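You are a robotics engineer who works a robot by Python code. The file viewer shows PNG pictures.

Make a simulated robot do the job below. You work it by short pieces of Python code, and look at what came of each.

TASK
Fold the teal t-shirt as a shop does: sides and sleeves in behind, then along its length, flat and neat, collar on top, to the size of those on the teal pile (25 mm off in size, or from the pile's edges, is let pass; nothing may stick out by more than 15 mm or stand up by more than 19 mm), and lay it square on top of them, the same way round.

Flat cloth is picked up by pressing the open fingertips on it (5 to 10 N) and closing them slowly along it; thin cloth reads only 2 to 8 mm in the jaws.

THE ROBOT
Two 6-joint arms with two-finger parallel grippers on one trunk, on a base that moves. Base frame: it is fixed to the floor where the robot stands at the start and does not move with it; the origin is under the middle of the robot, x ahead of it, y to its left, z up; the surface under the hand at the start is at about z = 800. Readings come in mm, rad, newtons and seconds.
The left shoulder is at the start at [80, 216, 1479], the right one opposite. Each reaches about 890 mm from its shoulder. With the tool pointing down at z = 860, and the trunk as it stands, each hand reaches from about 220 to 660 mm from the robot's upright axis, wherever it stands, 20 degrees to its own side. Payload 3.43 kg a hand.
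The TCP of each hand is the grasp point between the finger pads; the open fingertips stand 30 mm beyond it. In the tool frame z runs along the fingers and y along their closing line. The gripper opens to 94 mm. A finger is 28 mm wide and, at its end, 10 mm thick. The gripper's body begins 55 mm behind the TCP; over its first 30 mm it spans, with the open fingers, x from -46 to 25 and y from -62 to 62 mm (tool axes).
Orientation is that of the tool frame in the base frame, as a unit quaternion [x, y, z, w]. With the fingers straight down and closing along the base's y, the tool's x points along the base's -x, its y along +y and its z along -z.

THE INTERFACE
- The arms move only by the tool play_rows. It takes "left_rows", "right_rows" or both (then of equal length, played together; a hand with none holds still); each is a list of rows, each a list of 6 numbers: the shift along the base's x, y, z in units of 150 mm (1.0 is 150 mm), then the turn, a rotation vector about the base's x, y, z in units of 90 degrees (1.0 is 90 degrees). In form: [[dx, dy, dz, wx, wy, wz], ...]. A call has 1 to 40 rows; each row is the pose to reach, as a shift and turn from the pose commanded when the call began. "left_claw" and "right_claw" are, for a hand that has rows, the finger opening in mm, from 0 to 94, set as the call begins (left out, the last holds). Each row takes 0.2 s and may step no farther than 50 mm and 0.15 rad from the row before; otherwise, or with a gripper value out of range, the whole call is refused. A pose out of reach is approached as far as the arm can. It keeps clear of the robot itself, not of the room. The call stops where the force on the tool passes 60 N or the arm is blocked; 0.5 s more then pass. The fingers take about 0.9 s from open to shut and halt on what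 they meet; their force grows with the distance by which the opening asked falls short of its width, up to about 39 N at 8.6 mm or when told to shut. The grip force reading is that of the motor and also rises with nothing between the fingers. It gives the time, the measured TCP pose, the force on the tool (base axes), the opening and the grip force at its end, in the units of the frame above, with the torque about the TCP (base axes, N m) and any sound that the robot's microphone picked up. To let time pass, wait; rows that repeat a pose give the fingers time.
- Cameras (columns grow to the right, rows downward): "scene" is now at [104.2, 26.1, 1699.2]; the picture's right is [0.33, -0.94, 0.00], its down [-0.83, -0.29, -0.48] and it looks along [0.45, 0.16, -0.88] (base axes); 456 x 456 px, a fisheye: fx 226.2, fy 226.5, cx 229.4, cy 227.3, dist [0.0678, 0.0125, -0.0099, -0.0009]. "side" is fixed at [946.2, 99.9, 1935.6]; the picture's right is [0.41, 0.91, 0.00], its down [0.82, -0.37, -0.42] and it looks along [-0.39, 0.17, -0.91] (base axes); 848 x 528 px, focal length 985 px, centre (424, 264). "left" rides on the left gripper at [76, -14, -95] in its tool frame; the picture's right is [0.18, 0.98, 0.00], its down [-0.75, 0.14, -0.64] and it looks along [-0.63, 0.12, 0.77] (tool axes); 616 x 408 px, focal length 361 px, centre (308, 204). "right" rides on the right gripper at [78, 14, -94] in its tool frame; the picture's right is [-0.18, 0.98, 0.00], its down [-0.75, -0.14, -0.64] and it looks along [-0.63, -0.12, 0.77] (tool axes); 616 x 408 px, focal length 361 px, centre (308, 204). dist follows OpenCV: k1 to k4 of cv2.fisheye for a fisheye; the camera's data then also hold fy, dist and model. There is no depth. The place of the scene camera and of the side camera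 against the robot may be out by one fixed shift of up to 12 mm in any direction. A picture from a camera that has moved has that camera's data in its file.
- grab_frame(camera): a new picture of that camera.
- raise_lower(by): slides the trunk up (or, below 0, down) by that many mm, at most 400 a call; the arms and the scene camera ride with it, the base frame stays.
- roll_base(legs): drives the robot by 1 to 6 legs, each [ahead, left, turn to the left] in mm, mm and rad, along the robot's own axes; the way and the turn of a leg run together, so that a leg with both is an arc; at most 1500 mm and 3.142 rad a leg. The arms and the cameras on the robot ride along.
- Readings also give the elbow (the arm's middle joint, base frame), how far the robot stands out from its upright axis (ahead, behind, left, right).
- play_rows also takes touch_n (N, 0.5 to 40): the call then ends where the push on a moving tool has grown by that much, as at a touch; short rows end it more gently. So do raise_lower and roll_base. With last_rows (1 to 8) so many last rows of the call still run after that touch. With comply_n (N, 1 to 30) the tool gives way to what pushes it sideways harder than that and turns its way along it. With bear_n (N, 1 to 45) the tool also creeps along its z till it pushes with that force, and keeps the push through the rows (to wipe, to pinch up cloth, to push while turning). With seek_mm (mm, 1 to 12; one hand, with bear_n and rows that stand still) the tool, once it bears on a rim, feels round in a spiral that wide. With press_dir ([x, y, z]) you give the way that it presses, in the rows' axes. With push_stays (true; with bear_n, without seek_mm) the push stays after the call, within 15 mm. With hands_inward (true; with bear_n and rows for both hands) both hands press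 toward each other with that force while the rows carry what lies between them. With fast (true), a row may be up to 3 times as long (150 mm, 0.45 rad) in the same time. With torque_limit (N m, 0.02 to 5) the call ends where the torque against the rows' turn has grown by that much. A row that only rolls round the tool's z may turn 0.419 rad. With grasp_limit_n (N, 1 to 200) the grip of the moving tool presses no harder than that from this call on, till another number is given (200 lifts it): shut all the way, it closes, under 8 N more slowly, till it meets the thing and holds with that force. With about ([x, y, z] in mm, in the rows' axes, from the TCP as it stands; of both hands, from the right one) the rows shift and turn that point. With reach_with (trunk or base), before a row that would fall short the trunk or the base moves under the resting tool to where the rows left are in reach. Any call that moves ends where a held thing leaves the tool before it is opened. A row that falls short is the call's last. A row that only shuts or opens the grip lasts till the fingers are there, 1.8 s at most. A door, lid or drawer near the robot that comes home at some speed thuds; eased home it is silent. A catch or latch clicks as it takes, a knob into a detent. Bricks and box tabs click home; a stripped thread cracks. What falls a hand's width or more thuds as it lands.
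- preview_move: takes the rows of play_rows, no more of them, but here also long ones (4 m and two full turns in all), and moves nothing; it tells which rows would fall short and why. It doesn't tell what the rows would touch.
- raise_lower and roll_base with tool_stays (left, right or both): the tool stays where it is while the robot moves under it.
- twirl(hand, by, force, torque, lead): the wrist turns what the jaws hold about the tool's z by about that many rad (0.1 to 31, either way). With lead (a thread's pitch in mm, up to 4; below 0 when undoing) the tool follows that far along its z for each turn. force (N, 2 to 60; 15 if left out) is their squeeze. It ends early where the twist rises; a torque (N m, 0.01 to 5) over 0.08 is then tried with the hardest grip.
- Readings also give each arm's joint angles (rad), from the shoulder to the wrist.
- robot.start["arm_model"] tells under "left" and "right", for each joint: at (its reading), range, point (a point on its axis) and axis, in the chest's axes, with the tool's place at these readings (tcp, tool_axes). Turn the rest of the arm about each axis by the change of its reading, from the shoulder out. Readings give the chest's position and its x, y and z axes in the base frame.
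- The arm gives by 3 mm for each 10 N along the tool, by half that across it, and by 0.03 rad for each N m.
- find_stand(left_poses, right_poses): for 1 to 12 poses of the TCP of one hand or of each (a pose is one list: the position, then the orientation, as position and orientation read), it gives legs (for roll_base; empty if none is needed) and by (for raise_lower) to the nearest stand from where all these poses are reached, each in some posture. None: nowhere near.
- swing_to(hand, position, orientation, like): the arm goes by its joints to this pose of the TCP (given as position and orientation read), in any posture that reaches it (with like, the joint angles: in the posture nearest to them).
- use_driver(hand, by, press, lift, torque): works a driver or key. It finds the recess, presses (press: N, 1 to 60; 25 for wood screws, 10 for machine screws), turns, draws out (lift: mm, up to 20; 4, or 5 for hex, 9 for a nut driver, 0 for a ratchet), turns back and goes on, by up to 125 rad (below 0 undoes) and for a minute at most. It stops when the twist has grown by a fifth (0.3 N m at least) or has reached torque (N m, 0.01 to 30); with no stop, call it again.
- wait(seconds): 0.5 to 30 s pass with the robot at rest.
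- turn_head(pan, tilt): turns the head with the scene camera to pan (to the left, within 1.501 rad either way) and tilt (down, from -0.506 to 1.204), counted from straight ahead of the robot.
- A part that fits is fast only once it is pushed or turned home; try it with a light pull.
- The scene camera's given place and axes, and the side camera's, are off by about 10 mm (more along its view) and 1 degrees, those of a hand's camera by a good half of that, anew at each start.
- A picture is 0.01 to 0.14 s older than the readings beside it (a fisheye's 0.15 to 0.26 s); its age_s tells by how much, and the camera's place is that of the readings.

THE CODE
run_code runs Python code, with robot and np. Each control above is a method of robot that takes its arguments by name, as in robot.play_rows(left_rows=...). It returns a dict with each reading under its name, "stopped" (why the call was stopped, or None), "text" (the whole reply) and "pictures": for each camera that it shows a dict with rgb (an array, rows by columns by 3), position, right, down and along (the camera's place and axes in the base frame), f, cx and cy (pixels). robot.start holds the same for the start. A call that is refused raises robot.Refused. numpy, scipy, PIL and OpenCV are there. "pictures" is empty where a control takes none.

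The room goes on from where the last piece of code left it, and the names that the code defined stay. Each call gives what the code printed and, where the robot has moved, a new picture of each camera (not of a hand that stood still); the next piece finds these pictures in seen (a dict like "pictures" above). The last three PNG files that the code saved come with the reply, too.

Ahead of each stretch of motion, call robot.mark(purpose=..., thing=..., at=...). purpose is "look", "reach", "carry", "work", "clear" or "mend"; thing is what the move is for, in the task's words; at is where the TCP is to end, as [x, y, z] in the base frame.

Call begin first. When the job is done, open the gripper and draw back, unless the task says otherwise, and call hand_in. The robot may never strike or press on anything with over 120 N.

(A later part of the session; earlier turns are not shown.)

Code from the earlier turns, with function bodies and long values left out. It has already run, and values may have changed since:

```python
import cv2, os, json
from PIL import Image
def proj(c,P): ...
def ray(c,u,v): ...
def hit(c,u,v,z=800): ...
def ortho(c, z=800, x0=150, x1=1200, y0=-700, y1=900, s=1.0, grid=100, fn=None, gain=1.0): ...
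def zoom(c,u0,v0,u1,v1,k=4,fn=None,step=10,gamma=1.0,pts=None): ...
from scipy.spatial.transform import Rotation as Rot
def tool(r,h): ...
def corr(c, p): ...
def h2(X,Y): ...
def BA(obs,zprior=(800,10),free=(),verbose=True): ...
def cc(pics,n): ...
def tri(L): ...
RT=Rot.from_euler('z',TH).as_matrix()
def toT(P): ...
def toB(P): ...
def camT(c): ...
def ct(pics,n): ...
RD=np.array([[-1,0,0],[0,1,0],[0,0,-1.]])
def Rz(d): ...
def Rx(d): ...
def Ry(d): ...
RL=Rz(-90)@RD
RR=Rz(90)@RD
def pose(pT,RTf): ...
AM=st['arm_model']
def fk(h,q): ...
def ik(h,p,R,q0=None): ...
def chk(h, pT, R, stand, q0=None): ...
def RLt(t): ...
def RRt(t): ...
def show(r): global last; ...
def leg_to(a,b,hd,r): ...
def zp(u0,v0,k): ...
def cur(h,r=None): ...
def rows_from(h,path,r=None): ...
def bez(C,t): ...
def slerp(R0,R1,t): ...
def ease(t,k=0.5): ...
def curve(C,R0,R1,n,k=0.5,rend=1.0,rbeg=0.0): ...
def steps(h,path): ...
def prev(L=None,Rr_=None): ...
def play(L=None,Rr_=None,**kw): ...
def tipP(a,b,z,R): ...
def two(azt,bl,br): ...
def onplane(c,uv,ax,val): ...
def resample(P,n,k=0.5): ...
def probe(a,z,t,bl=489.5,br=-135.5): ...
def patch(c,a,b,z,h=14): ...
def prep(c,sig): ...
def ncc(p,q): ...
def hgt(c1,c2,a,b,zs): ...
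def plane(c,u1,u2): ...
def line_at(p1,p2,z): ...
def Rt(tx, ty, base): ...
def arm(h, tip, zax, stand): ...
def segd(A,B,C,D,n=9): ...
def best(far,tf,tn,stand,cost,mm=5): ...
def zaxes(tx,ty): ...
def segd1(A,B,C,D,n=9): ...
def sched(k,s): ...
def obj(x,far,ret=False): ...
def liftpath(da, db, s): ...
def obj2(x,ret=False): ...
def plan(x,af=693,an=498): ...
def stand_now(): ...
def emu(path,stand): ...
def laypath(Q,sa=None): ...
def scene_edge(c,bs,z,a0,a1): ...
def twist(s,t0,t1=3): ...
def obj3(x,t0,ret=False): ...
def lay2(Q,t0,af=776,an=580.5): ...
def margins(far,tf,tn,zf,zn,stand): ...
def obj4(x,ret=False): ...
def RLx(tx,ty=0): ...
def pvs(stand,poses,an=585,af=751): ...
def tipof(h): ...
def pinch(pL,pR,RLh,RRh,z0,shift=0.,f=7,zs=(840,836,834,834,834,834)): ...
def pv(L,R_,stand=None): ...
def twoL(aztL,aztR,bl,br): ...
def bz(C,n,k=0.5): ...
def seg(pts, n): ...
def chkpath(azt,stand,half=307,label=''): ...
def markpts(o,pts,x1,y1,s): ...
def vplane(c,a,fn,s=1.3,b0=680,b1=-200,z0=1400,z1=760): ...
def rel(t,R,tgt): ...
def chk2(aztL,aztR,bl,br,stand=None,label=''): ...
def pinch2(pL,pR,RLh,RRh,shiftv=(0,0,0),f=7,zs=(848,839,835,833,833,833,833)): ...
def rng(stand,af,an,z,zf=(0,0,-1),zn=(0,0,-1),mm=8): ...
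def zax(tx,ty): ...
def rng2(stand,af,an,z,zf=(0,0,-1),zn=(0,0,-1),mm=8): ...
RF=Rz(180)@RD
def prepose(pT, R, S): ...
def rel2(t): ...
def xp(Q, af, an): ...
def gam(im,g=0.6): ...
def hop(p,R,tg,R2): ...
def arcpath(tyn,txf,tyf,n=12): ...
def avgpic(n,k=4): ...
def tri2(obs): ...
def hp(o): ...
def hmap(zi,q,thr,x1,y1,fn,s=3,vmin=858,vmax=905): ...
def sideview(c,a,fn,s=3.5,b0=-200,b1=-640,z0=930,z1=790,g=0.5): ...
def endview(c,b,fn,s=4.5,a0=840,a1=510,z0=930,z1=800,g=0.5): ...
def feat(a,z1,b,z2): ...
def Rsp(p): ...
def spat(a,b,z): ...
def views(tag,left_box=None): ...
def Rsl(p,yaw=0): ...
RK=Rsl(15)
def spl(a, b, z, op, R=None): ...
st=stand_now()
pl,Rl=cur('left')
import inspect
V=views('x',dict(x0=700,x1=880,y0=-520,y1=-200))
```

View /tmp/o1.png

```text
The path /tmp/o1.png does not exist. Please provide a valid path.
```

```python
import os; print(os.getcwd())
o=ortho(V['left'],z=872,s=3.2,grid=25,x0=700,x1=880,y0=-620,y1=-260); gam(Image.fromarray(o),0.55).save('o1.png')
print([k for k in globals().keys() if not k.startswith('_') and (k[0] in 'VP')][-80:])
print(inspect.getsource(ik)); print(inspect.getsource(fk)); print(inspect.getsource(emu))
print(RL,RR,RD,RF)
print(last['text'])
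```

```text
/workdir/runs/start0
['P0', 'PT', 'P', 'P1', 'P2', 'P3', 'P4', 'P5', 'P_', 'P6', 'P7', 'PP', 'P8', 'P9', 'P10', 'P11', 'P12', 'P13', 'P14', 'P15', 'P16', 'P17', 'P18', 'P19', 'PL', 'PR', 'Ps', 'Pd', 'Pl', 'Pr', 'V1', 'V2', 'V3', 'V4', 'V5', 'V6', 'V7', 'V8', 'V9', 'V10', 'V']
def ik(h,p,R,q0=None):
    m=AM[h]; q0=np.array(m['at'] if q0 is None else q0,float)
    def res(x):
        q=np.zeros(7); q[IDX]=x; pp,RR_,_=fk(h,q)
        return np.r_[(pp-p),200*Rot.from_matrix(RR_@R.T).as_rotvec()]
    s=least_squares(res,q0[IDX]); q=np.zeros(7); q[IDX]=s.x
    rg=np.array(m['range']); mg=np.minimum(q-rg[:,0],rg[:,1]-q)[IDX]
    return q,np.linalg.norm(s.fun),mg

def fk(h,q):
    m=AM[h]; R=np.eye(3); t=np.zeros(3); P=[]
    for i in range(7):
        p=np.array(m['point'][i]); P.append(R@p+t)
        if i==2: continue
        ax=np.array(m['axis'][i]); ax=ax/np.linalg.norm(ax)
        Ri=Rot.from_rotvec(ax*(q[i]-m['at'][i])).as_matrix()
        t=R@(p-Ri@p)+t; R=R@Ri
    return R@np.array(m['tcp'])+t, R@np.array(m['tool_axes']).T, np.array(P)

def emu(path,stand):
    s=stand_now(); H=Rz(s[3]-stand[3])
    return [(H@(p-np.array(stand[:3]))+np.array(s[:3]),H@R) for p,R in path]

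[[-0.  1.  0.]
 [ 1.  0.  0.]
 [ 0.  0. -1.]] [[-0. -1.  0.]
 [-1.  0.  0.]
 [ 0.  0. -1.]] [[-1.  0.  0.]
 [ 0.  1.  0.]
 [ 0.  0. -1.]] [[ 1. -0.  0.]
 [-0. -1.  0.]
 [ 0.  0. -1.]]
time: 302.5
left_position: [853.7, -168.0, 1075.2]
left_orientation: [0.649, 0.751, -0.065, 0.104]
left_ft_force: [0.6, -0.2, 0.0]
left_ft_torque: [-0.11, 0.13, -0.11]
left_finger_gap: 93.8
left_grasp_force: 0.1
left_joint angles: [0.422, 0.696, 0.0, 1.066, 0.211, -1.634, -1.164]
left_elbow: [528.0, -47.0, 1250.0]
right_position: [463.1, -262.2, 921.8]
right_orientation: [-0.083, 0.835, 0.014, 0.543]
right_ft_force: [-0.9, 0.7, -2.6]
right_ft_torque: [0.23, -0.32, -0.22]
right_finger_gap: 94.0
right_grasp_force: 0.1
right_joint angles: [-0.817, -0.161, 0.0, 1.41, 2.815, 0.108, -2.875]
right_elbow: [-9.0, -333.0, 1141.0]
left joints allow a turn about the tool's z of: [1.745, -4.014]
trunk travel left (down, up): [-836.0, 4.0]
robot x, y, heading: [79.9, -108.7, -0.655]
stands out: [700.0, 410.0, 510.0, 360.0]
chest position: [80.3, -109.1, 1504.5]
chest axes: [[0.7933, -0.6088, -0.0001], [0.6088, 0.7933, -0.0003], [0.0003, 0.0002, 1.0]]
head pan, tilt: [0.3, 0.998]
at 302 s; pictures: o1.png
```

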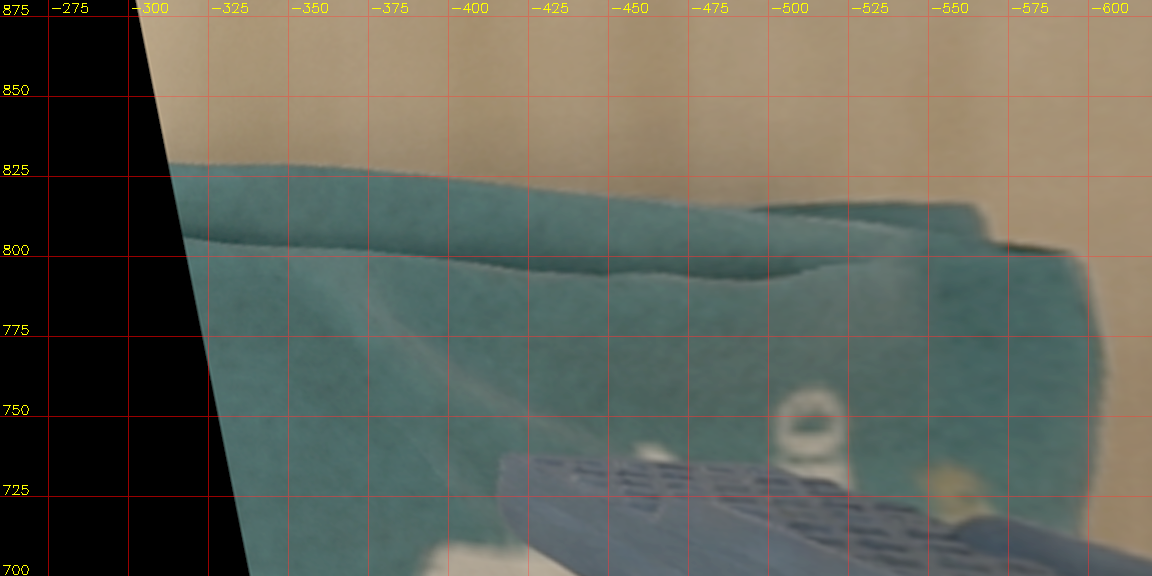

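```python
ims=[]
for nm in ['V7','V8','V9','V10']:
    v=globals()[nm]; c=v['left']; print(nm,c['position'].round(0),c['along'].round(2), v['right']['position'].round(0))
    ims.append(gam(Image.fromarray(c['rgb']),0.6))
W=Image.new('RGB',(1232,816))
for i,im in enumerate(ims): W.paste(im,((i%2)*616,(i//2)*408))
W.save('o1.png')
print(np.round(AM['left']['range'],2))
```

```text
V7 [ 712. -211. 1012.] [ 0.29 -0.69 -0.66] [ 300. -318.  896.]
V8 [ 732. -219.  985.] [ 0.29 -0.69 -0.66] [ 300. -318.  896.]
V9 [ 745. -221.  985.] [ 0.29 -0.69 -0.66] [ 300. -318.  896.]
V10 [ 801. -188. 1150.] [ 0.15 -0.8  -0.59] [ 301. -318.  896.]
[[-1.87  1.87]
 [-1.15  2.16]
 [ 0.    0.  ]
 [ 0.03  2.57]
 [-2.86  2.86]
 [-2.01  2.01]
 [-3.    3.  ]]
at 302 s; pictures: o1.png
```

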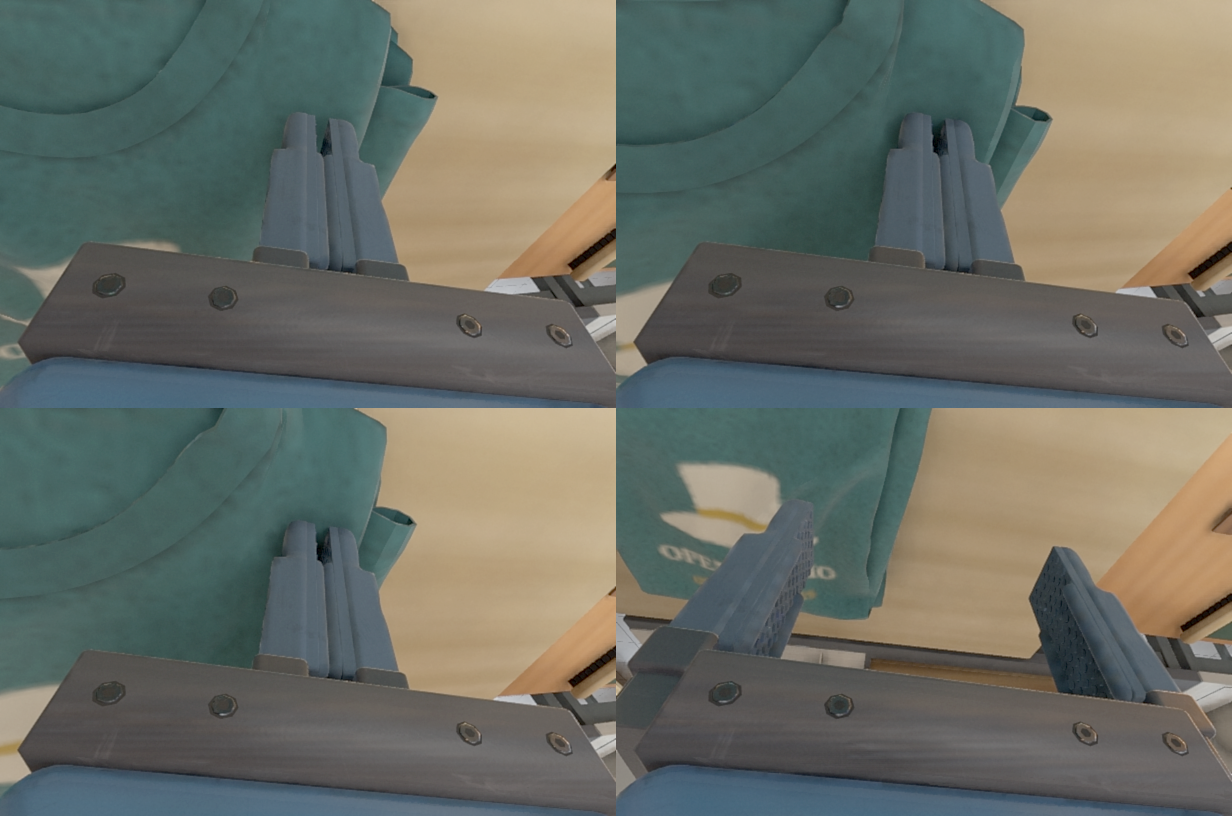

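```python
def Rsl2(p,yaw=0,roll=0): 
    return Rsl(p,yaw)@Rz(roll)
s=stand_now()
q_now=np.array(last['left_joint angles'])
print(chk('left',*cur('left'),s,q_now)[:3])
for side,roll in (('far',0),('near',180)):
  for p in (15,25):
    for st in [(64,-118.8,zc,-45.5) for zc in (1200,1280,1360,1440)]+[(150,-119,zc,-45.5) for zc in (1280,1360,1440,1500)]+[(150,-60,zc,-45.5) for zc in (1280,1360,1440)]:
        R=Rsl2(p,0,roll); out=[]
        for (a,b) in ((815,-235),(812,-325),(775,-325)):
            pos,_=spl(a,b,865,30,R)
            best=None
            for q0 in ([0.4,0.3,0,1.0,1.3,-1.3,-2.5],[0.4,0.3,0,1.0,1.3,-1.3,0.3],[0.4,0.3,0,1.0,1.3,-1.3,2.8]):
                q,e,mg,P=chk('left',pos,R,st,q0)
                if best is None or (e<1)*mg.min()-e>(best[1]<1)*best[2].min()-best[1]: best=(q,e,mg,P)
            out.append(best)
        print(side,p,st,[ (round(o[1],1),round(o[2].min(),2)) for o in out], out[1][0].round(2), 'elbow',out[1][3][3].round(0))
```

```text
(array([ 0.422,  0.698,  0.   ,  1.061,  0.212, -1.631, -1.166]), 3.417472933115216e-13, array([1.445, 1.466, 1.026, 2.651, 0.376, 1.836]))
far 15 (64, -118.8, 1200, -45.5) [(0.0, 0.08), (0.0, 0.12), (0.0, 0.19)] [ 0.65  0.57  0.    1.23  1.28 -1.49 -2.88] elbow [498. -58. 915.]
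far 15 (64, -118.8, 1280, -45.5) [(0.0, -0.11), (0.0, -0.13), (0.0, -0.04)] [ 0.65  0.57  0.    0.97  1.31 -1.42 -3.13] elbow [499. -58. 996.]
far 15 (64, -118.8, 1360, -45.5) [(0.0, 0.26), (0.0, 0.26), (0.0, 0.06)] [ 0.65  0.74  0.    0.39  1.39 -1.33  2.74] elbow [ 543.  -65. 1119.]
far 15 (64, -118.8, 1440, -45.5) [(32.9, -0.74), (35.0, -0.71), (15.6, 0.18)] [ 0.63  0.73  0.    0.22  1.43 -1.17 -3.72] elbow [ 540.  -68. 1196.]
far 15 (150, -119, 1280, -45.5) [(0.0, -0.01), (0.0, 0.04), (0.0, 0.08)] [ 0.62  0.29  0.    1.41  1.29 -1.44 -2.96] elbow [497. -49. 944.]
far 15 (150, -119, 1360, -45.5) [(0.0, -0.01), (0.0, -0.06), (0.0, -0.11)] [ 0.62  0.32  0.    1.12  1.33 -1.37  3.06] elbow [ 507.  -51. 1028.]
far 15 (150, -119, 1440, -45.5) [(0.0, 0.33), (0.0, 0.32), (0.0, 0.2)] [ 0.62  0.47  0.    0.6   1.42 -1.3   2.69] elbow [ 555.  -59. 1135.]
far 15 (150, -119, 1500, -45.5) [(21.5, 0.18), (23.7, 0.18), (7.2, 0.18)] [ 0.61  0.59  0.    0.22  1.49 -1.18  2.42] elbow [ 589.  -68. 1221.]
far 15 (150, -60, 1280, -45.5) [(0.0, 0.02), (0.0, 0.06), (0.0, 0.11)] [ 0.5   0.33  0.    1.35  1.27 -1.32 -2.95] elbow [506. -11. 950.]
far 15 (150, -60, 1360, -45.5) [(0.0, -0.04), (0.0, -0.06), (0.0, -0.12)] [ 0.5   0.37  0.    1.05  1.35 -1.25  3.06] elbow [ 517.  -14. 1036.]
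far 15 (150, -60, 1440, -45.5) [(0.0, 0.32), (0.0, 0.36), (0.0, 0.22)] [ 0.5   0.58  0.    0.39  1.51 -1.18  2.6 ] elbow [ 580.  -33. 1158.]
far 25 (64, -118.8, 1200, -45.5) [(0.0, 0.17), (0.0, 0.23), (0.0, 0.3)] [ 0.61  0.6   0.    1.3   1.1  -1.55 -2.77] elbow [504. -67. 921.]
far 25 (64, -118.8, 1280, -45.5) [(0.0, -0.04), (0.0, 0.02), (0.0, 0.09)] [ 0.61  0.57  0.    1.09  1.12 -1.45 -2.98] elbow [498. -65. 996.]
far 25 (64, -118.8, 1360, -45.5) [(0.0, 0.03), (0.0, -0.02), (0.0, -0.13)] [ 0.61  0.63  0.    0.72  1.17 -1.32  3.02] elbow [ 514.  -68. 1090.]
far 25 (64, -118.8, 1440, -45.5) [(15.9, 0.18), (19.5, 0.18), (0.0, 0.29)] [ 0.6   0.78  0.    0.22  1.28 -1.12  2.67] elbow [ 549.  -78. 1207.]
far 25 (150, -119, 1280, -45.5) [(0.0, 0.1), (0.0, 0.17), (0.0, 0.22)] [ 0.58  0.31  0.    1.5   1.1  -1.49 -2.83] elbow [502. -56. 946.]
far 25 (150, -119, 1360, -45.5) [(0.0, -0.13), (0.0, -0.06), (0.0, -0.01)] [ 0.58  0.31  0.    1.25  1.13 -1.38 -3.06] elbow [ 502.  -56. 1026.]
far 25 (150, -119, 1440, -45.5) [(0.0, 0.12), (0.0, 0.06), (0.0, -0.01)] [ 0.58  0.39  0.    0.87  1.2  -1.25  2.94] elbow [ 527.  -61. 1119.]
far 25 (150, -119, 1500, -45.5) [(1.6, 0.18), (5.3, 0.18), (0.0, 0.28)] [ 0.58  0.63  0.    0.22  1.36 -1.11  2.52] elbow [ 598.  -77. 1230.]
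far 25 (150, -60, 1280, -45.5) [(0.0, 0.15), (0.0, 0.21), (0.0, 0.26)] [ 0.46  0.36  0.    1.44  1.06 -1.37 -2.79] elbow [512. -18. 953.]
far 25 (150, -60, 1360, -45.5) [(0.0, -0.08), (0.0, -0.02), (0.0, 0.04)] [ 0.46  0.36  0.    1.18  1.12 -1.26 -3.03] elbow [ 513.  -19. 1034.]
far 25 (150, -60, 1440, -45.5) [(0.0, 0.08), (0.0, 0.07), (0.0, -0.03)] [ 0.46  0.46  0.    0.76  1.24 -1.13  2.94] elbow [ 543.  -29. 1132.]
near 15 (64, -118.8, 1200, -45.5) [(0.0, 0.36), (0.0, 0.52), (0.0, 0.51)] [ 0.65  0.57  0.    1.23  1.28 -1.49  0.26] elbow [498. -58. 915.]
near 15 (64, -118.8, 1280, -45.5) [(0.0, 0.42), (0.0, 0.59), (0.0, 0.57)] [ 0.65  0.57  0.    0.97  1.31 -1.42  0.01] elbow [499. -58. 996.]
near 15 (64, -118.8, 1360, -45.5) [(0.0, 0.42), (0.0, 0.35), (0.0, 0.65)] [ 0.65  0.74  0.    0.39  1.39 -1.33 -0.4 ] elbow [ 543.  -65. 1119.]
near 15 (64, -118.8, 1440, -45.5) [(32.8, 0.18), (34.9, 0.18), (15.6, 0.18)] [ 0.63  0.73  0.    0.22  1.43 -1.17 -0.57] elbow [ 540.  -68. 1196.]
near 15 (150, -119, 1280, -45.5) [(0.0, 0.38), (0.0, 0.57), (0.0, 0.57)] [ 0.62  0.29  0.    1.41  1.29 -1.44  0.18] elbow [497. -49. 944.]
near 15 (150, -119, 1360, -45.5) [(0.0, 0.45), (0.0, 0.64), (0.0, 0.64)] [ 0.62  0.32  0.    1.12  1.33 -1.37 -0.08] elbow [ 507.  -51. 1028.]
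near 15 (150, -119, 1440, -45.5) [(0.0, 0.54), (0.0, 0.56), (0.0, 0.71)] [ 0.62  0.47  0.    0.6   1.42 -1.3  -0.46] elbow [ 555.  -59. 1135.]
near 15 (150, -119, 1500, -45.5) [(21.4, 0.18), (23.6, 0.18), (7.2, 0.18)] [ 0.61  0.59  0.    0.22  1.49 -1.18 -0.72] elbow [ 589.  -68. 1221.]
near 15 (150, -60, 1280, -45.5) [(0.0, 0.5), (0.0, 0.69), (0.0, 0.7)] [ 0.5   0.33  0.    1.35  1.27 -1.32  0.2 ] elbow [506. -11. 950.]
near 15 (150, -60, 1360, -45.5) [(0.0, 0.57), (0.0, 0.76), (0.0, 0.77)] [ 0.5   0.37  0.    1.05  1.34 -1.25 -0.08] elbow [ 517.  -14. 1035.]
near 15 (150, -60, 1440, -45.5) [(0.0, 0.58), (0.0, 0.36), (0.0, 0.74)] [ 0.5   0.58  0.    0.4   1.51 -1.18 -0.54] elbow [ 580.  -33. 1158.]
near 25 (64, -118.8, 1200, -45.5) [(0.0, 0.31), (0.0, 0.46), (0.0, 0.43)] [ 0.61  0.6   0.    1.3   1.1  -1.55  0.37] elbow [504. -67. 921.]
near 25 (64, -118.8, 1280, -45.5) [(0.0, 0.41), (0.0, 0.56), (0.0, 0.54)] [ 0.61  0.57  0.    1.09  1.12 -1.45  0.16] elbow [498. -65. 996.]
near 25 (64, -118.8, 1360, -45.5) [(0.0, 0.53), (0.0, 0.69), (0.0, 0.65)] [ 0.61  0.63  0.    0.72  1.17 -1.32 -0.12] elbow [ 514.  -68. 1090.]
near 25 (64, -118.8, 1440, -45.5) [(15.8, 0.18), (19.5, 0.18), (0.0, 0.29)] [ 0.6   0.78  0.    0.22  1.28 -1.12 -0.48] elbow [ 549.  -78. 1207.]
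near 25 (150, -119, 1280, -45.5) [(0.0, 0.35), (0.0, 0.52), (0.0, 0.52)] [ 0.58  0.31  0.    1.5   1.1  -1.49  0.31] elbow [502. -56. 946.]
near 25 (150, -119, 1360, -45.5) [(0.0, 0.45), (0.0, 0.63), (0.0, 0.63)] [ 0.58  0.31  0.    1.25  1.13 -1.38  0.08] elbow [ 502.  -56. 1026.]
near 25 (150, -119, 1440, -45.5) [(0.0, 0.57), (0.0, 0.75), (0.0, 0.74)] [ 0.58  0.39  0.    0.87  1.2  -1.25 -0.2 ] elbow [ 527.  -61. 1119.]
near 25 (150, -119, 1500, -45.5) [(1.6, 0.18), (5.2, 0.18), (0.0, 0.62)] [ 0.58  0.63  0.    0.22  1.36 -1.11 -0.62] elbow [ 598.  -77. 1230.]
near 25 (150, -60, 1280, -45.5) [(0.0, 0.46), (0.0, 0.63), (0.0, 0.64)] [ 0.46  0.36  0.    1.44  1.06 -1.37  0.35] elbow [512. -18. 953.]
near 25 (150, -60, 1360, -45.5) [(0.0, 0.57), (0.0, 0.75), (0.0, 0.75)] [ 0.46  0.36  0.    1.18  1.12 -1.26  0.12] elbow [ 513.  -19. 1034.]
near 25 (150, -60, 1440, -45.5) [(0.0, 0.69), (0.0, 0.72), (0.0, 0.87)] [ 0.46  0.46  0.    0.76  1.24 -1.13 -0.2 ] elbow [ 543.  -29. 1132.]
at 302 s; pictures: none, as the robot has not moved
```

```python
s=stand_now()
qR=np.array(last['right_joint angles']); qL=np.array(last['left_joint angles'])
print(np.round(AM['right']['range'],2).tolist())
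for zc in range(1500,1220,-20):
    st=(s[0],s[1],zc,s[3])
    qR,e,mg,P=chk('right',*cur('right'),st,qR); qL,e2,mg2,P2=chk('left',*cur('left'),st,qL)
    print(zc,'R',qR.round(2),round(mg.min(),2),P[3].round(0),'| L',qL.round(2),round(mg2.min(),2))
for roll in (-10,10):
  for p in (15,20):
    for yaw in (0,-10):
      R=Rsl2(p,yaw,roll)
      for zc in (1230,1270):
        o=[]
        for (a,b) in ((805,-225),(795,-310),(755,-310)):
            q,e,mg,P=chk('left',spl(a,b,865,30,R)[0],R,(s[0],s[1],zc,s[3]),[0.6,0.5,0,1.1,1.3,-1.4,-2.8]); o.append((round(q[6],2),round(mg.min(),2)))
        print(roll,p,yaw,zc,'x',R[:,0].round(2),'z',R[:,2].round(2),o)
```

```text
[[-1.87, 1.87], [-1.15, 2.16], [0.0, 0.0], [0.03, 2.57], [-2.86, 2.86], [-2.01, 2.01], [-3.0, 3.0]]
1500 R [-0.82 -0.16  0.    1.43  2.87  0.12 -2.93] -0.01 [ -57. -327. 1137.] | L [ 0.42  0.7   0.    1.07  0.21 -1.64 -1.16] 0.36
1480 R [-0.82 -0.19  0.    1.52  2.96  0.18 -3.03] -0.1 [ -65. -327. 1117.] | L [ 0.42  0.71  0.    1.12  0.21 -1.7  -1.15] 0.31
1460 R [-0.82 -0.2   0.    1.6   3.01  0.25 -3.07] -0.15 [ -71. -328. 1098.] | L [ 0.42  0.72  0.    1.16  0.21 -1.75 -1.14] 0.26
1440 R [-0.82 -0.22  0.    1.67  3.04  0.31 -3.1 ] -0.17 [ -76. -328. 1078.] | L [ 0.42  0.73  0.    1.2   0.22 -1.8  -1.13] 0.21
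1420 R [-0.82 -0.23  0.    1.75  3.05  0.37 -3.12] -0.19 [ -80. -328. 1059.] | L [ 0.42  0.75  0.    1.23  0.22 -1.85 -1.12] 0.16
1400 R [-0.82 -0.24  0.    1.82  3.06  0.43 -3.13] -0.2 [ -83. -328. 1039.] | L [ 0.42  0.77  0.    1.26  0.22 -1.9  -1.11] 0.11
1380 R [-0.82 -0.24  0.    1.88  3.07  0.5  -3.14] -0.21 [ -84. -328. 1019.] | L [ 0.42  0.79  0.    1.28  0.23 -1.94 -1.1 ] 0.07
1360 R [-0.82 -0.24  0.    1.95  3.08  0.56 -3.15] -0.22 [ -85. -328.  999.] | L [ 0.42  0.82  0.    1.3   0.23 -1.98 -1.08] 0.02
1340 R [-0.82 -0.24  0.    2.01  3.09  0.62 -3.15] -0.22 [ -84. -328.  979.] | L [ 0.42  0.85  0.    1.32  0.24 -2.02 -1.07] -0.02
1320 R [-0.82 -0.23  0.    2.06  3.09  0.69 -3.16] -0.23 [ -81. -328.  959.] | L [ 0.42  0.88  0.    1.33  0.24 -2.06 -1.06] -0.06
1300 R [-0.82 -0.22  0.    2.12  3.09  0.75 -3.17] -0.23 [ -78. -328.  938.] | L [ 0.42  0.91  0.    1.33  0.25 -2.1  -1.05] -0.09
1280 R [-0.82 -0.21  0.    2.17  3.1   0.82 -3.17] -0.23 [ -72. -328.  918.] | L [ 0.42  0.94  0.    1.34  0.25 -2.13 -1.04] -0.13
1260 R [-0.82 -0.19  0.    2.22  3.1   0.88 -3.17] -0.24 [ -66. -327.  897.] | L [ 0.42  0.97  0.    1.34  0.26 -2.17 -1.03] -0.16
1240 R [-0.82 -0.17  0.    2.27  3.1   0.95 -3.18] -0.24 [ -58. -327.  877.] | L [ 0.42  1.01  0.    1.33  0.26 -2.2  -1.02] -0.19
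-10 15 0 1230 x [ 0.98  0.04 -0.17] z [ 0.   -0.97 -0.26] [(-2.83, 0.17), (-2.77, 0.23), (-2.7, 0.3)]
-10 15 0 1270 x [ 0.98  0.04 -0.17] z [ 0.   -0.97 -0.26] [(-2.95, 0.05), (-2.89, 0.11), (-2.82, 0.19)]
-10 15 -10 1230 x [ 0.98 -0.13 -0.17] z [-0.17 -0.95 -0.26] [(-2.97, 0.03), (-2.91, 0.09), (-2.81, 0.19)]
-10 15 -10 1270 x [ 0.98 -0.13 -0.17] z [-0.17 -0.95 -0.26] [(-3.11, -0.11), (-3.05, -0.05), (-2.93, 0.07)]
-10 20 0 1230 x [ 0.98  0.06 -0.16] z [ 0.   -0.94 -0.34] [(-2.78, 0.23), (-2.71, 0.29), (-2.64, 0.36)]
-10 20 0 1270 x [ 0.98  0.06 -0.16] z [ 0.   -0.94 -0.34] [(-2.89, 0.11), (-2.82, 0.18), (-2.75, 0.25)]
-10 20 -10 1230 x [ 0.98 -0.11 -0.16] z [-0.16 -0.93 -0.34] [(-2.92, 0.08), (-2.86, 0.15), (-2.76, 0.24)]
-10 20 -10 1270 x [ 0.98 -0.11 -0.16] z [-0.16 -0.93 -0.34] [(-3.05, -0.05), (-2.98, 0.02), (-2.88, 0.13)]
10 15 0 1230 x [ 0.98 -0.04  0.17] z [ 0.   -0.97 -0.26] [(-3.16, -0.16), (-3.1, -0.1), (-3.03, -0.03)]
10 15 0 1270 x [ 0.98 -0.04  0.17] z [ 0.   -0.97 -0.26] [(-3.28, -0.28), (-3.22, -0.22), (-3.15, -0.15)]
10 15 -10 1230 x [ 0.96 -0.22  0.17] z [-0.17 -0.95 -0.26] [(-3.29, -0.29), (-3.24, -0.24), (-3.14, -0.14)]
10 15 -10 1270 x [ 0.96 -0.22  0.17] z [-0.17 -0.95 -0.26] [(-3.43, -0.43), (-3.37, -0.37), (-3.27, -0.26)]
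10 20 0 1230 x [ 0.98 -0.06  0.16] z [ 0.   -0.94 -0.34] [(-3.11, -0.11), (-3.04, -0.04), (-2.97, 0.03)]
10 20 0 1270 x [ 0.98 -0.06  0.16] z [ 0.   -0.94 -0.34] [(-3.22, -0.22), (-3.16, -0.15), (-3.09, -0.08)]
10 20 -10 1230 x [ 0.96 -0.23  0.16] z [-0.16 -0.93 -0.34] [(-3.25, -0.24), (-3.18, -0.18), (-3.09, -0.09)]
10 20 -10 1270 x [ 0.96 -0.23  0.16] z [-0.16 -0.93 -0.34] [(-3.37, -0.37), (-3.3, -0.3), (-3.21, -0.21)]
at 302 s; pictures: none, as the robot has not moved
```

```python
s=stand_now(); DZ=264
Rv=Rt(0,65,RD)
pR=np.array([420,-340,930+DZ],float)
q1,e,mg,P=chk('right',pR,Rv,s,[-0.8,-0.2,0,2.2,0,-0.9,0]); print(q1.round(2),e,mg.round(2),P.round(0))
q0=np.array(last['right_joint angles'])
H=Rz(s[3])
for t in np.linspace(0,1,9):
    p,R,P=fk('right',q0+(q1-q0)*t); pT=H@p+np.array(s[:3]); RT_=H@R
    print(round(t,2),pT.round(0),'tip',(pT+30*RT_[:,2]).round(0),'cam',(pT+RT_@np.array([78,14,-94])).round(0))
RK=Rsl2(18,0,-8)
pA,_=spl(797,-195,885,34,RK); print(pA)
p0,R0=cur('left')
L=curve([p0,p0+np.array([0,40,70]),pA+np.array([0,0,DZ])],R0,RK,18)
print(steps('left',L))
print(robot.preview_move(left_rows=rows_from('left',L))['text'][:700])
q=np.array(last['left_joint angles'])
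for p,R in L[::3]+[L[-1]]:
    q,e,mg,P=chk('left',p,R,s,q); print(q.round(2),round(mg.min(),2))
```

```text
[-0.75 -0.15  0.    2.29  0.05 -1.01 -0.05] 2.2652220145053917e-13 [1.12 1.   0.27 2.81 1.   2.95] [[ -34. -327. 1607.]
 [ -34. -327. 1505.]
 [ -51. -326. 1397.]
 [ -53. -326. 1141.]
 [  52. -331. 1164.]
 [ 234. -340. 1281.]
 [ 298. -340. 1251.]]
0.0 [ 421. -324.  921.] tip [ 448. -324.  909.] cam [ 303. -314.  888.]
0.12 [ 449. -317. 1001.] tip [ 478. -316.  995.] cam [ 342. -310.  941.]
0.25 [ 460. -295. 1071.] tip [ 490. -291. 1071.] cam [ 365. -298.  993.]
0.38 [ 459. -268. 1123.] tip [ 487. -259. 1126.] cam [ 372. -284. 1038.]
0.5 [ 451. -245. 1154.] tip [ 478. -233. 1156.] cam [ 366. -275. 1071.]
0.62 [ 444. -237. 1167.] tip [ 470. -223. 1166.] cam [ 353. -276. 1094.]
0.75 [ 438. -249. 1171.] tip [ 465. -237. 1165.] cam [ 336. -287. 1114.]
0.88 [ 433. -285. 1177.] tip [ 460. -277. 1167.] cam [ 319. -305. 1136.]
1.0 [ 420. -340. 1194.] tip [ 447. -340. 1181.] cam [ 302. -326. 1163.]
[ 800.758 -174.731  919.699]
[10.84   0.094]
every row is in reach
[ 0.44  0.66  0.    1.14  0.24 -1.62 -1.24] 0.39
[ 0.5   0.56  0.    1.32  0.38 -1.58 -1.48] 0.43
[ 0.58  0.5   0.    1.44  0.55 -1.55 -1.74] 0.45
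[ 0.68  0.46  0.    1.49  0.76 -1.56 -2.02] 0.45
[ 0.77  0.46  0.    1.48  0.97 -1.59 -2.31] 0.42
[ 0.85  0.48  0.    1.39  1.17 -1.66 -2.6 ] 0.35
[ 0.88  0.52  0.    1.29  1.28 -1.72 -2.8 ] 0.2
at 302 s; pictures: scene, side
```

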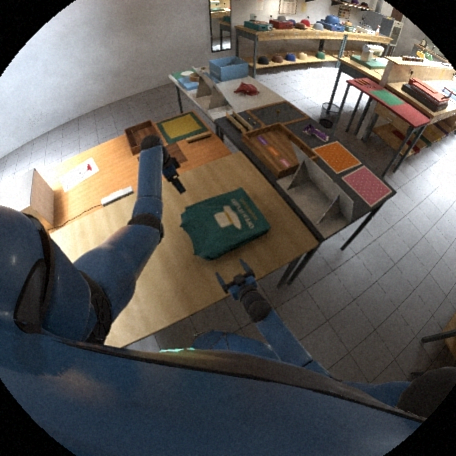

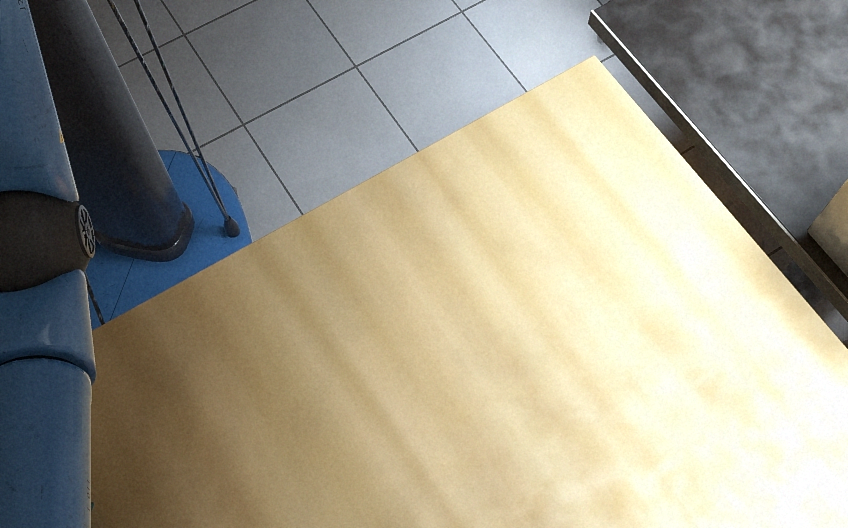

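```python
robot.mark(purpose='clear',thing='teal t-shirt',at=[float(x) for x in toB(pR)])
r=robot.swing_to(hand='right',position=[float(x) for x in toB(pR)],orientation=[float(x) for x in Rot.from_matrix(RT@Rv).as_quat()],like=[float(x) for x in q1]); show(r)
robot.mark(purpose='reach',thing="teal t-shirt's far shoulder",at=[float(x) for x in toB(pA)])
p0,R0=cur('left')
L=curve([p0,p0+np.array([0,40,70]),pA+np.array([0,0,DZ])],R0,RK,13,k=0.3)
print(steps('left',L))
if steps('left',L)[1]<0.15:
    r=play(L,None,left_claw=34)
```

```text
t 307.0 stopped None
left T [ 821.9 -285.6 1074.8] zax [ 0.04 -0.24 -0.97] F [ 0.6 -0.3  0.1] gap 93.8 grip 0.1 q [0.421, 0.696, 0.0, 1.065, 0.209, -1.634, -1.164]
right T [ 420.4 -339.9 1193.7] zax [ 0.91  0.   -0.42] F [-1.2  0.6 -1.7] gap 94.0 grip 0.1 q [-0.749, -0.154, 0.0, 2.293, 0.049, -1.007, -0.042]
base T [  64.  -118.8] head -45.53 chest z 1504.5
[13.86  0.13]
t 310.2 stopped None
left T [ 801.  -173.9 1183.8] zax [-0.   -0.95 -0.31] F [ 0.7  0.7 -0.6] gap 34.4 grip 0.1 q [0.883, 0.52, 0.0, 1.288, 1.286, -1.726, -2.8]
right T [ 420.2 -339.9 1194. ] zax [ 0.91  0.   -0.42] F [-1.1  1.3 -2. ] gap 94.0 grip 0.0 q [-0.749, -0.154, 0.0, 2.295, 0.049, -1.007, -0.044]
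base T [  64.  -118.8] head -45.53 chest z 1504.5
at 310 s; pictures: scene, right, left, side
```

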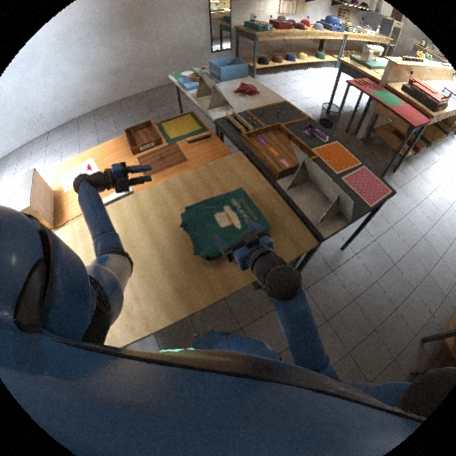

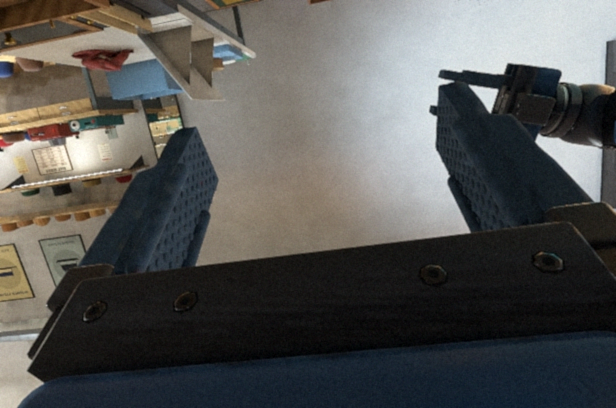

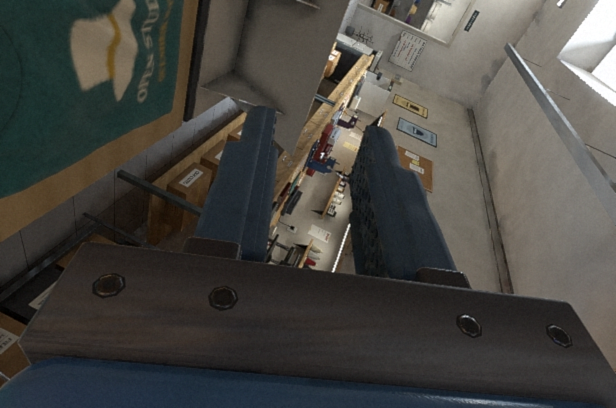

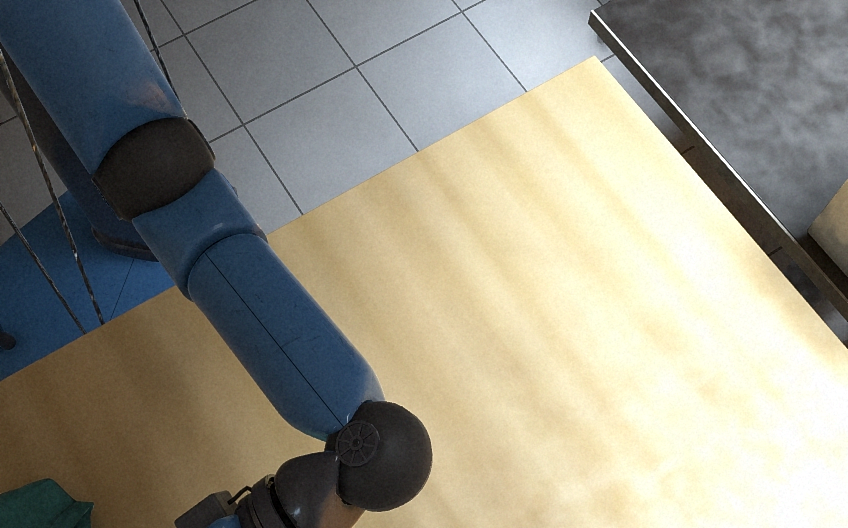

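```python
print(cur('left')[0].round(1),cur('right')[0].round(1),np.round(stand_now(),1),last['time'])
print('elbows',toT(last['left_elbow']).round(0),toT(last['right_elbow']).round(0), last['stands out'])
s=stand_now()
for h in ('left','right'):
    q,e,mg,P=chk(h,*cur(h),s,last[h+'_joint angles']); print(h,(P-[0,0,DZ]).round(0).tolist())
```

```text
[ 801.  -173.9 1183.8] [ 420.2 -339.9 1194. ] [  64.  -118.8 1504.5  -45.5] 310.2
elbows [ 485.   -7. 1208.] [ -53. -327. 1141.] [590.0, 410.0, 690.0, 360.0]
left [[274.0, -25.0, 1343.0], [274.0, -25.0, 1241.0], [327.0, -20.0, 1146.0], [485.0, -6.0, 945.0], [592.0, 3.0, 932.0], [802.0, 21.0, 982.0], [801.0, -45.0, 961.0]]
right [[-34.0, -327.0, 1343.0], [-34.0, -327.0, 1241.0], [-51.0, -326.0, 1133.0], [-53.0, -326.0, 877.0], [52.0, -331.0, 900.0], [234.0, -340.0, 1017.0], [298.0, -340.0, 987.0]]
at 310 s; pictures: none, as the robot has not moved
```

```python
robot.mark(purpose='reach',thing="teal t-shirt's far shoulder",at=[float(x) for x in toB(pA)])
r=robot.raise_lower(by=-DZ); show(r)
Pl=avgpic('left',6); Pr=avgpic('right',6); Ps=avgpic('scene',8)
K0=dict(left=ct(Pl,'left'),right=ct(Pr,'right'),scene=ct(Ps,'scene'))
gam(Image.fromarray(K0['left']['rgb']),0.6).rotate(90,expand=True).resize((816,1232),Image.LANCZOS).save('o1.png')
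print(K0['left']['position'],K0['right']['position'])
```

```text
t 313.9 stopped None
left T [ 800.8 -174.4  920.6] zax [-0.   -0.95 -0.31] F [-0.9  1.   0.5] gap 34.4 grip 0.0 q [0.881, 0.518, 0.0, 1.29, 1.286, -1.726, -2.796]
right T [ 420.5 -339.7  930.6] zax [ 0.91  0.   -0.42] F [-0.7  0.2 -1.1] gap 94.0 grip 0.0 q [-0.749, -0.154, 0.0, 2.293, 0.049, -1.007, -0.044]
base T [  64.  -118.8] head -45.53 chest z 1240.7
[874.077 -73.013 923.054] [ 298.916 -330.208  906.924]
at 314 s; pictures: scene, right, left, side, o1.png
```

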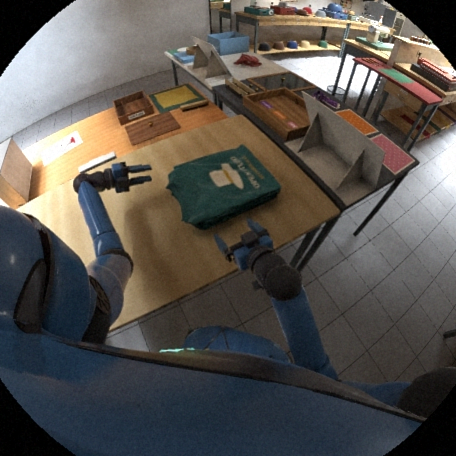

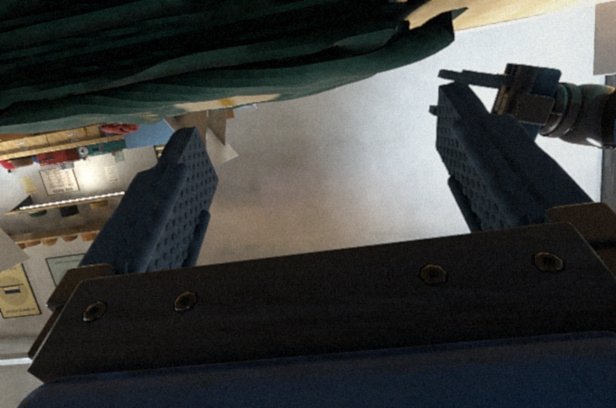

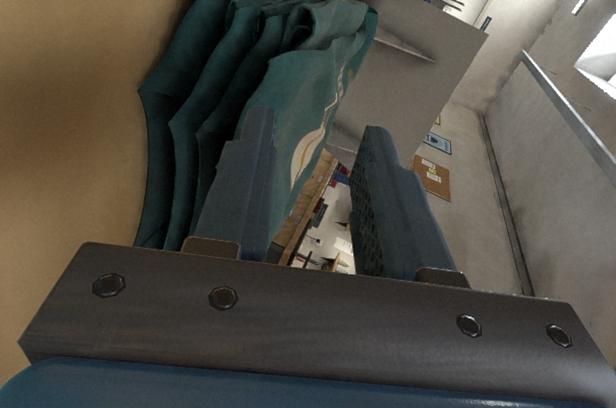

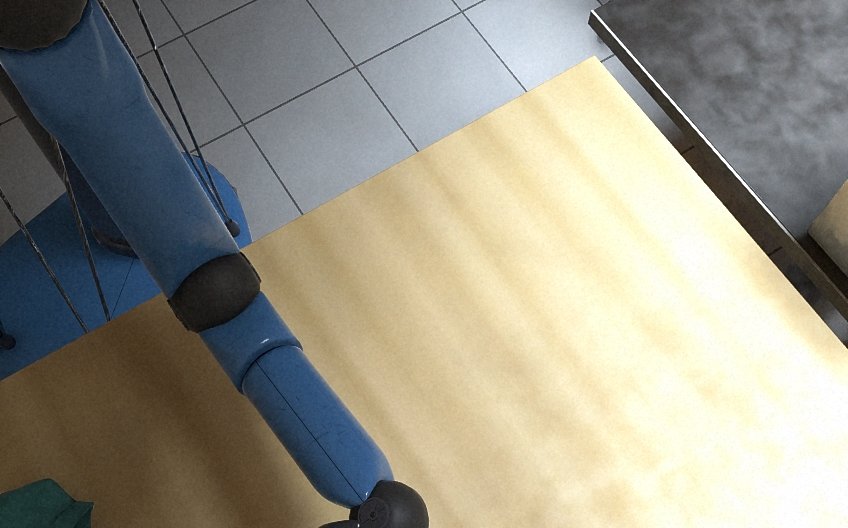

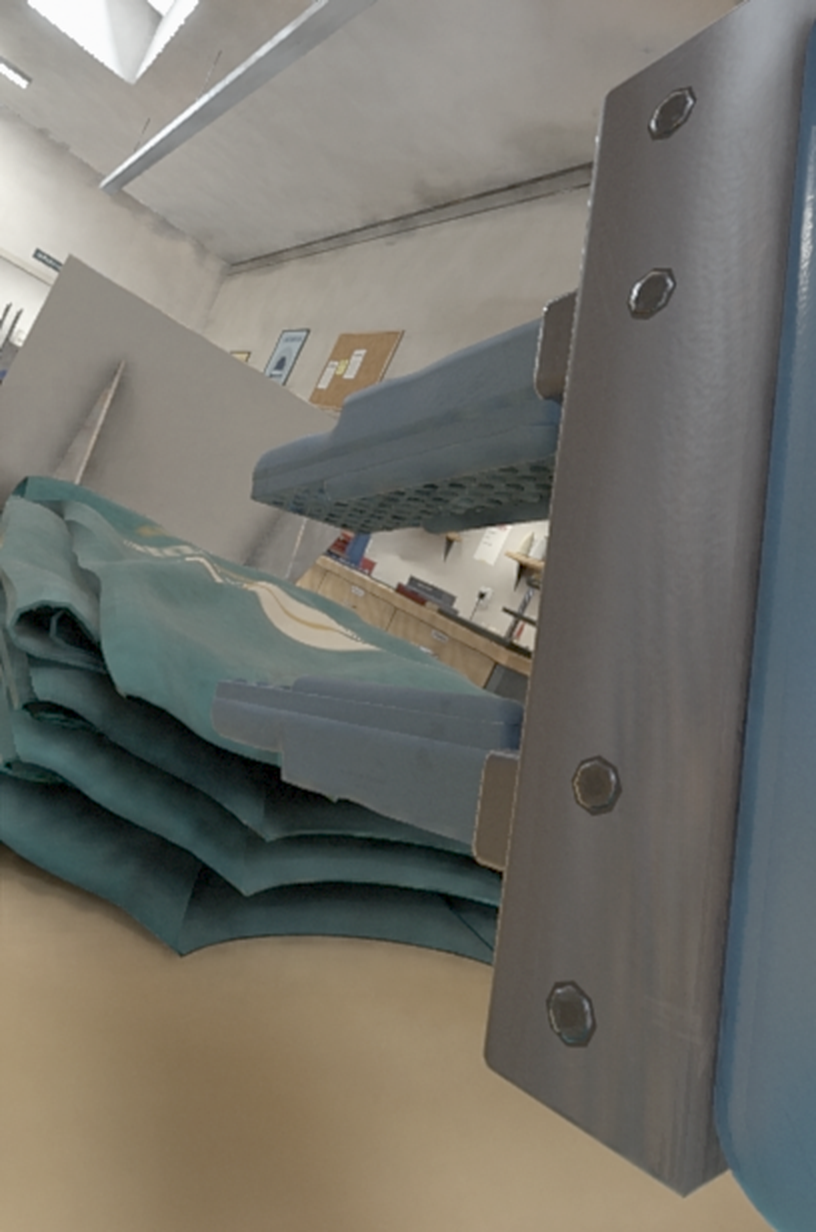

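```python
def endview2(c,b,s=9,a0=850,a1=730,z0=915,z1=835,g=0.5):
    As=np.arange(a0,a1,-1/s); zs=np.arange(z0,z1,-1/s)
    Zz,Aa=np.meshgrid(zs,As,indexing='ij')
    uv=proj(c,np.stack([Aa,np.full_like(Zz,b),Zz],-1)).astype(np.float32)
    o=cv2.remap(np.ascontiguousarray(c['rgb']),uv[...,0],uv[...,1],cv2.INTER_CUBIC)
    o=(255*(o/255.)**g).astype(np.uint8); ov=o.copy()
    for z in range(800,960,10):
        y=int((z0-z)*s); cv2.line(ov,(0,y),(o.shape[1],y),(255,0,0),1)
        for im in (o,ov): cv2.putText(im,str(z),(2,y-2),0,0.45,(255,255,0),1)
    for a in range(520,880,10):
        x=int((a0-a)*s); cv2.line(ov,(x,0),(x,o.shape[0]),(255,0,0),1)
        for im in (o,ov): cv2.putText(im,str(a),(x+2,14),0,0.45,(255,255,0),1)
    return Image.fromarray(cv2.addWeighted(o,0.8,ov,0.2,0))
endview2(K0['left'],-284).save('o1.png'); endview2(K0['left'],-255).save('o2.png')
sideview(K0['right'],545,'o3.png',s=3.2,b0=-220,b1=-600,z0=920,z1=820,g=0.4)
```

```text
at 314 s; pictures: o1.png, o2.png, o3.png
```

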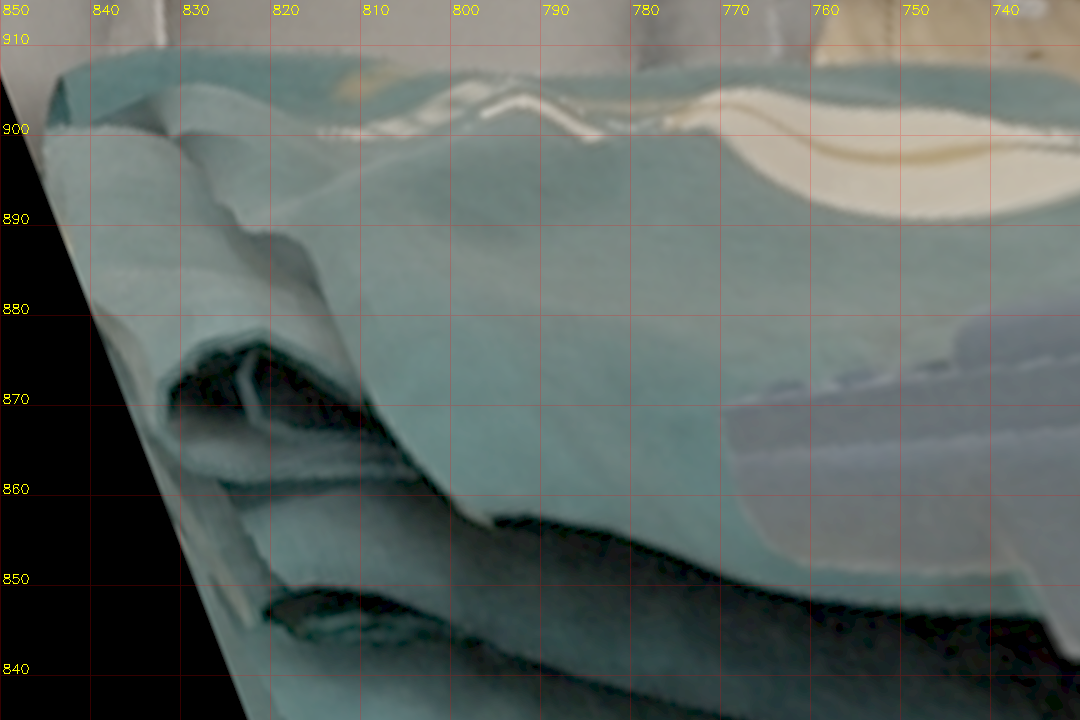

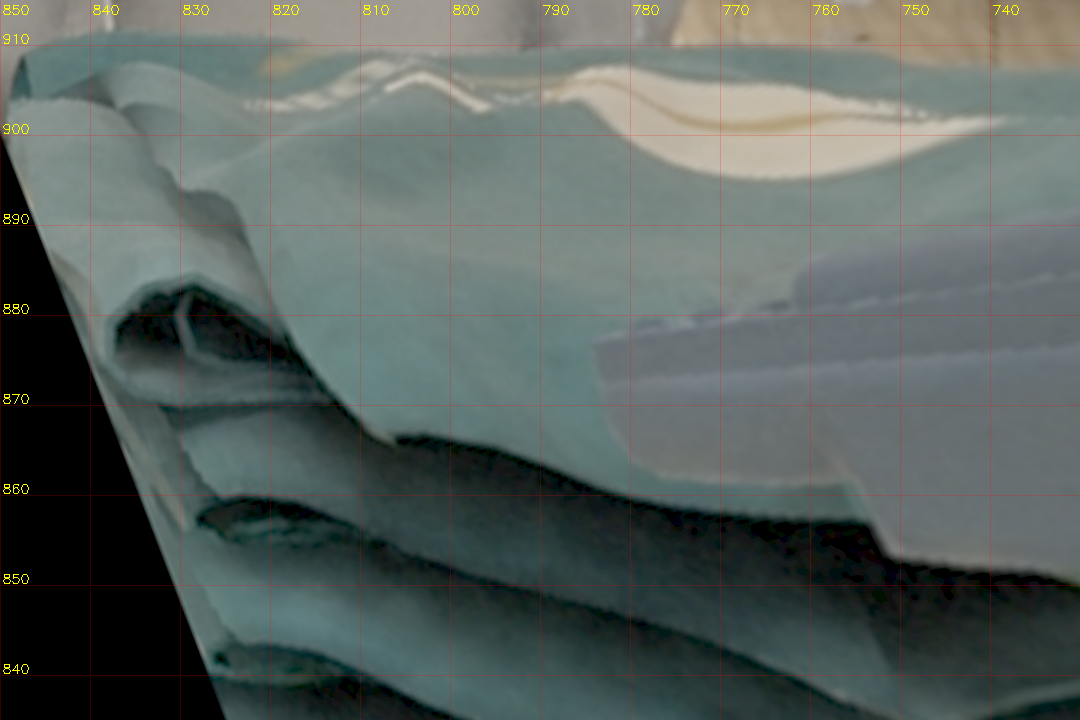

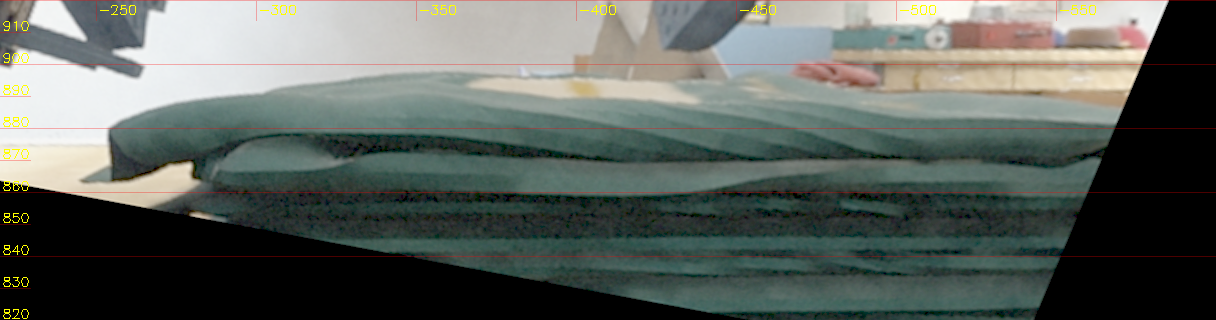

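```python
OP=34
def sp(a,b,z,op=None): return spl(a,b,z,OP if op is None else op,RK)
ctrl=[cur('left')[0],sp(798,-205,850)[0],sp(798,-228,847)[0],sp(798,-252,847)[0]]
L=curve(ctrl,RK,RK,8,k=0.3)
print(steps('left',L)); print(robot.preview_move(left_rows=rows_from('left',L))['text'][:300])
robot.mark(purpose='reach',thing="teal t-shirt's far shoulder",at=[float(x) for x in toB(L[-1][0])])
r=play(L,None)
def lk(b,fn='o1.png'):
    P=avgpic('left',6); c=ct(P,'left')
    im=gam(Image.fromarray(c['rgb']),0.55).rotate(90,expand=True).crop((0,180,300,520)).resize((900,1020),Image.LANCZOS); im.save('o2.png')
    endview2(c,b,z0=925,z1=835).save(fn); return c
K1=lk(-255)
```

```text
[10.811  0.005]
every row is in reach
t 315.7 stopped None
left T [ 802.2 -231.4  881.4] zax [-0.   -0.95 -0.32] F [-0.4  1.1 -0.6] gap 34.4 grip 0.2 q [0.773, 0.508, 0.0, 1.19, 1.251, -1.59, -2.875]
right T [ 420.6 -339.8  930. ] zax [ 0.91  0.   -0.42] F [-0.5  0.5 -1.1] gap 94.0 grip 0.0 q [-0.749, -0.154, 0.0, 2.293, 0.049, -1.007, -0.044]
base T [  64.  -118.8] head -45.53 chest z 1240.8
at 316 s; pictures: scene, left, side, o2.png, o1.png
```

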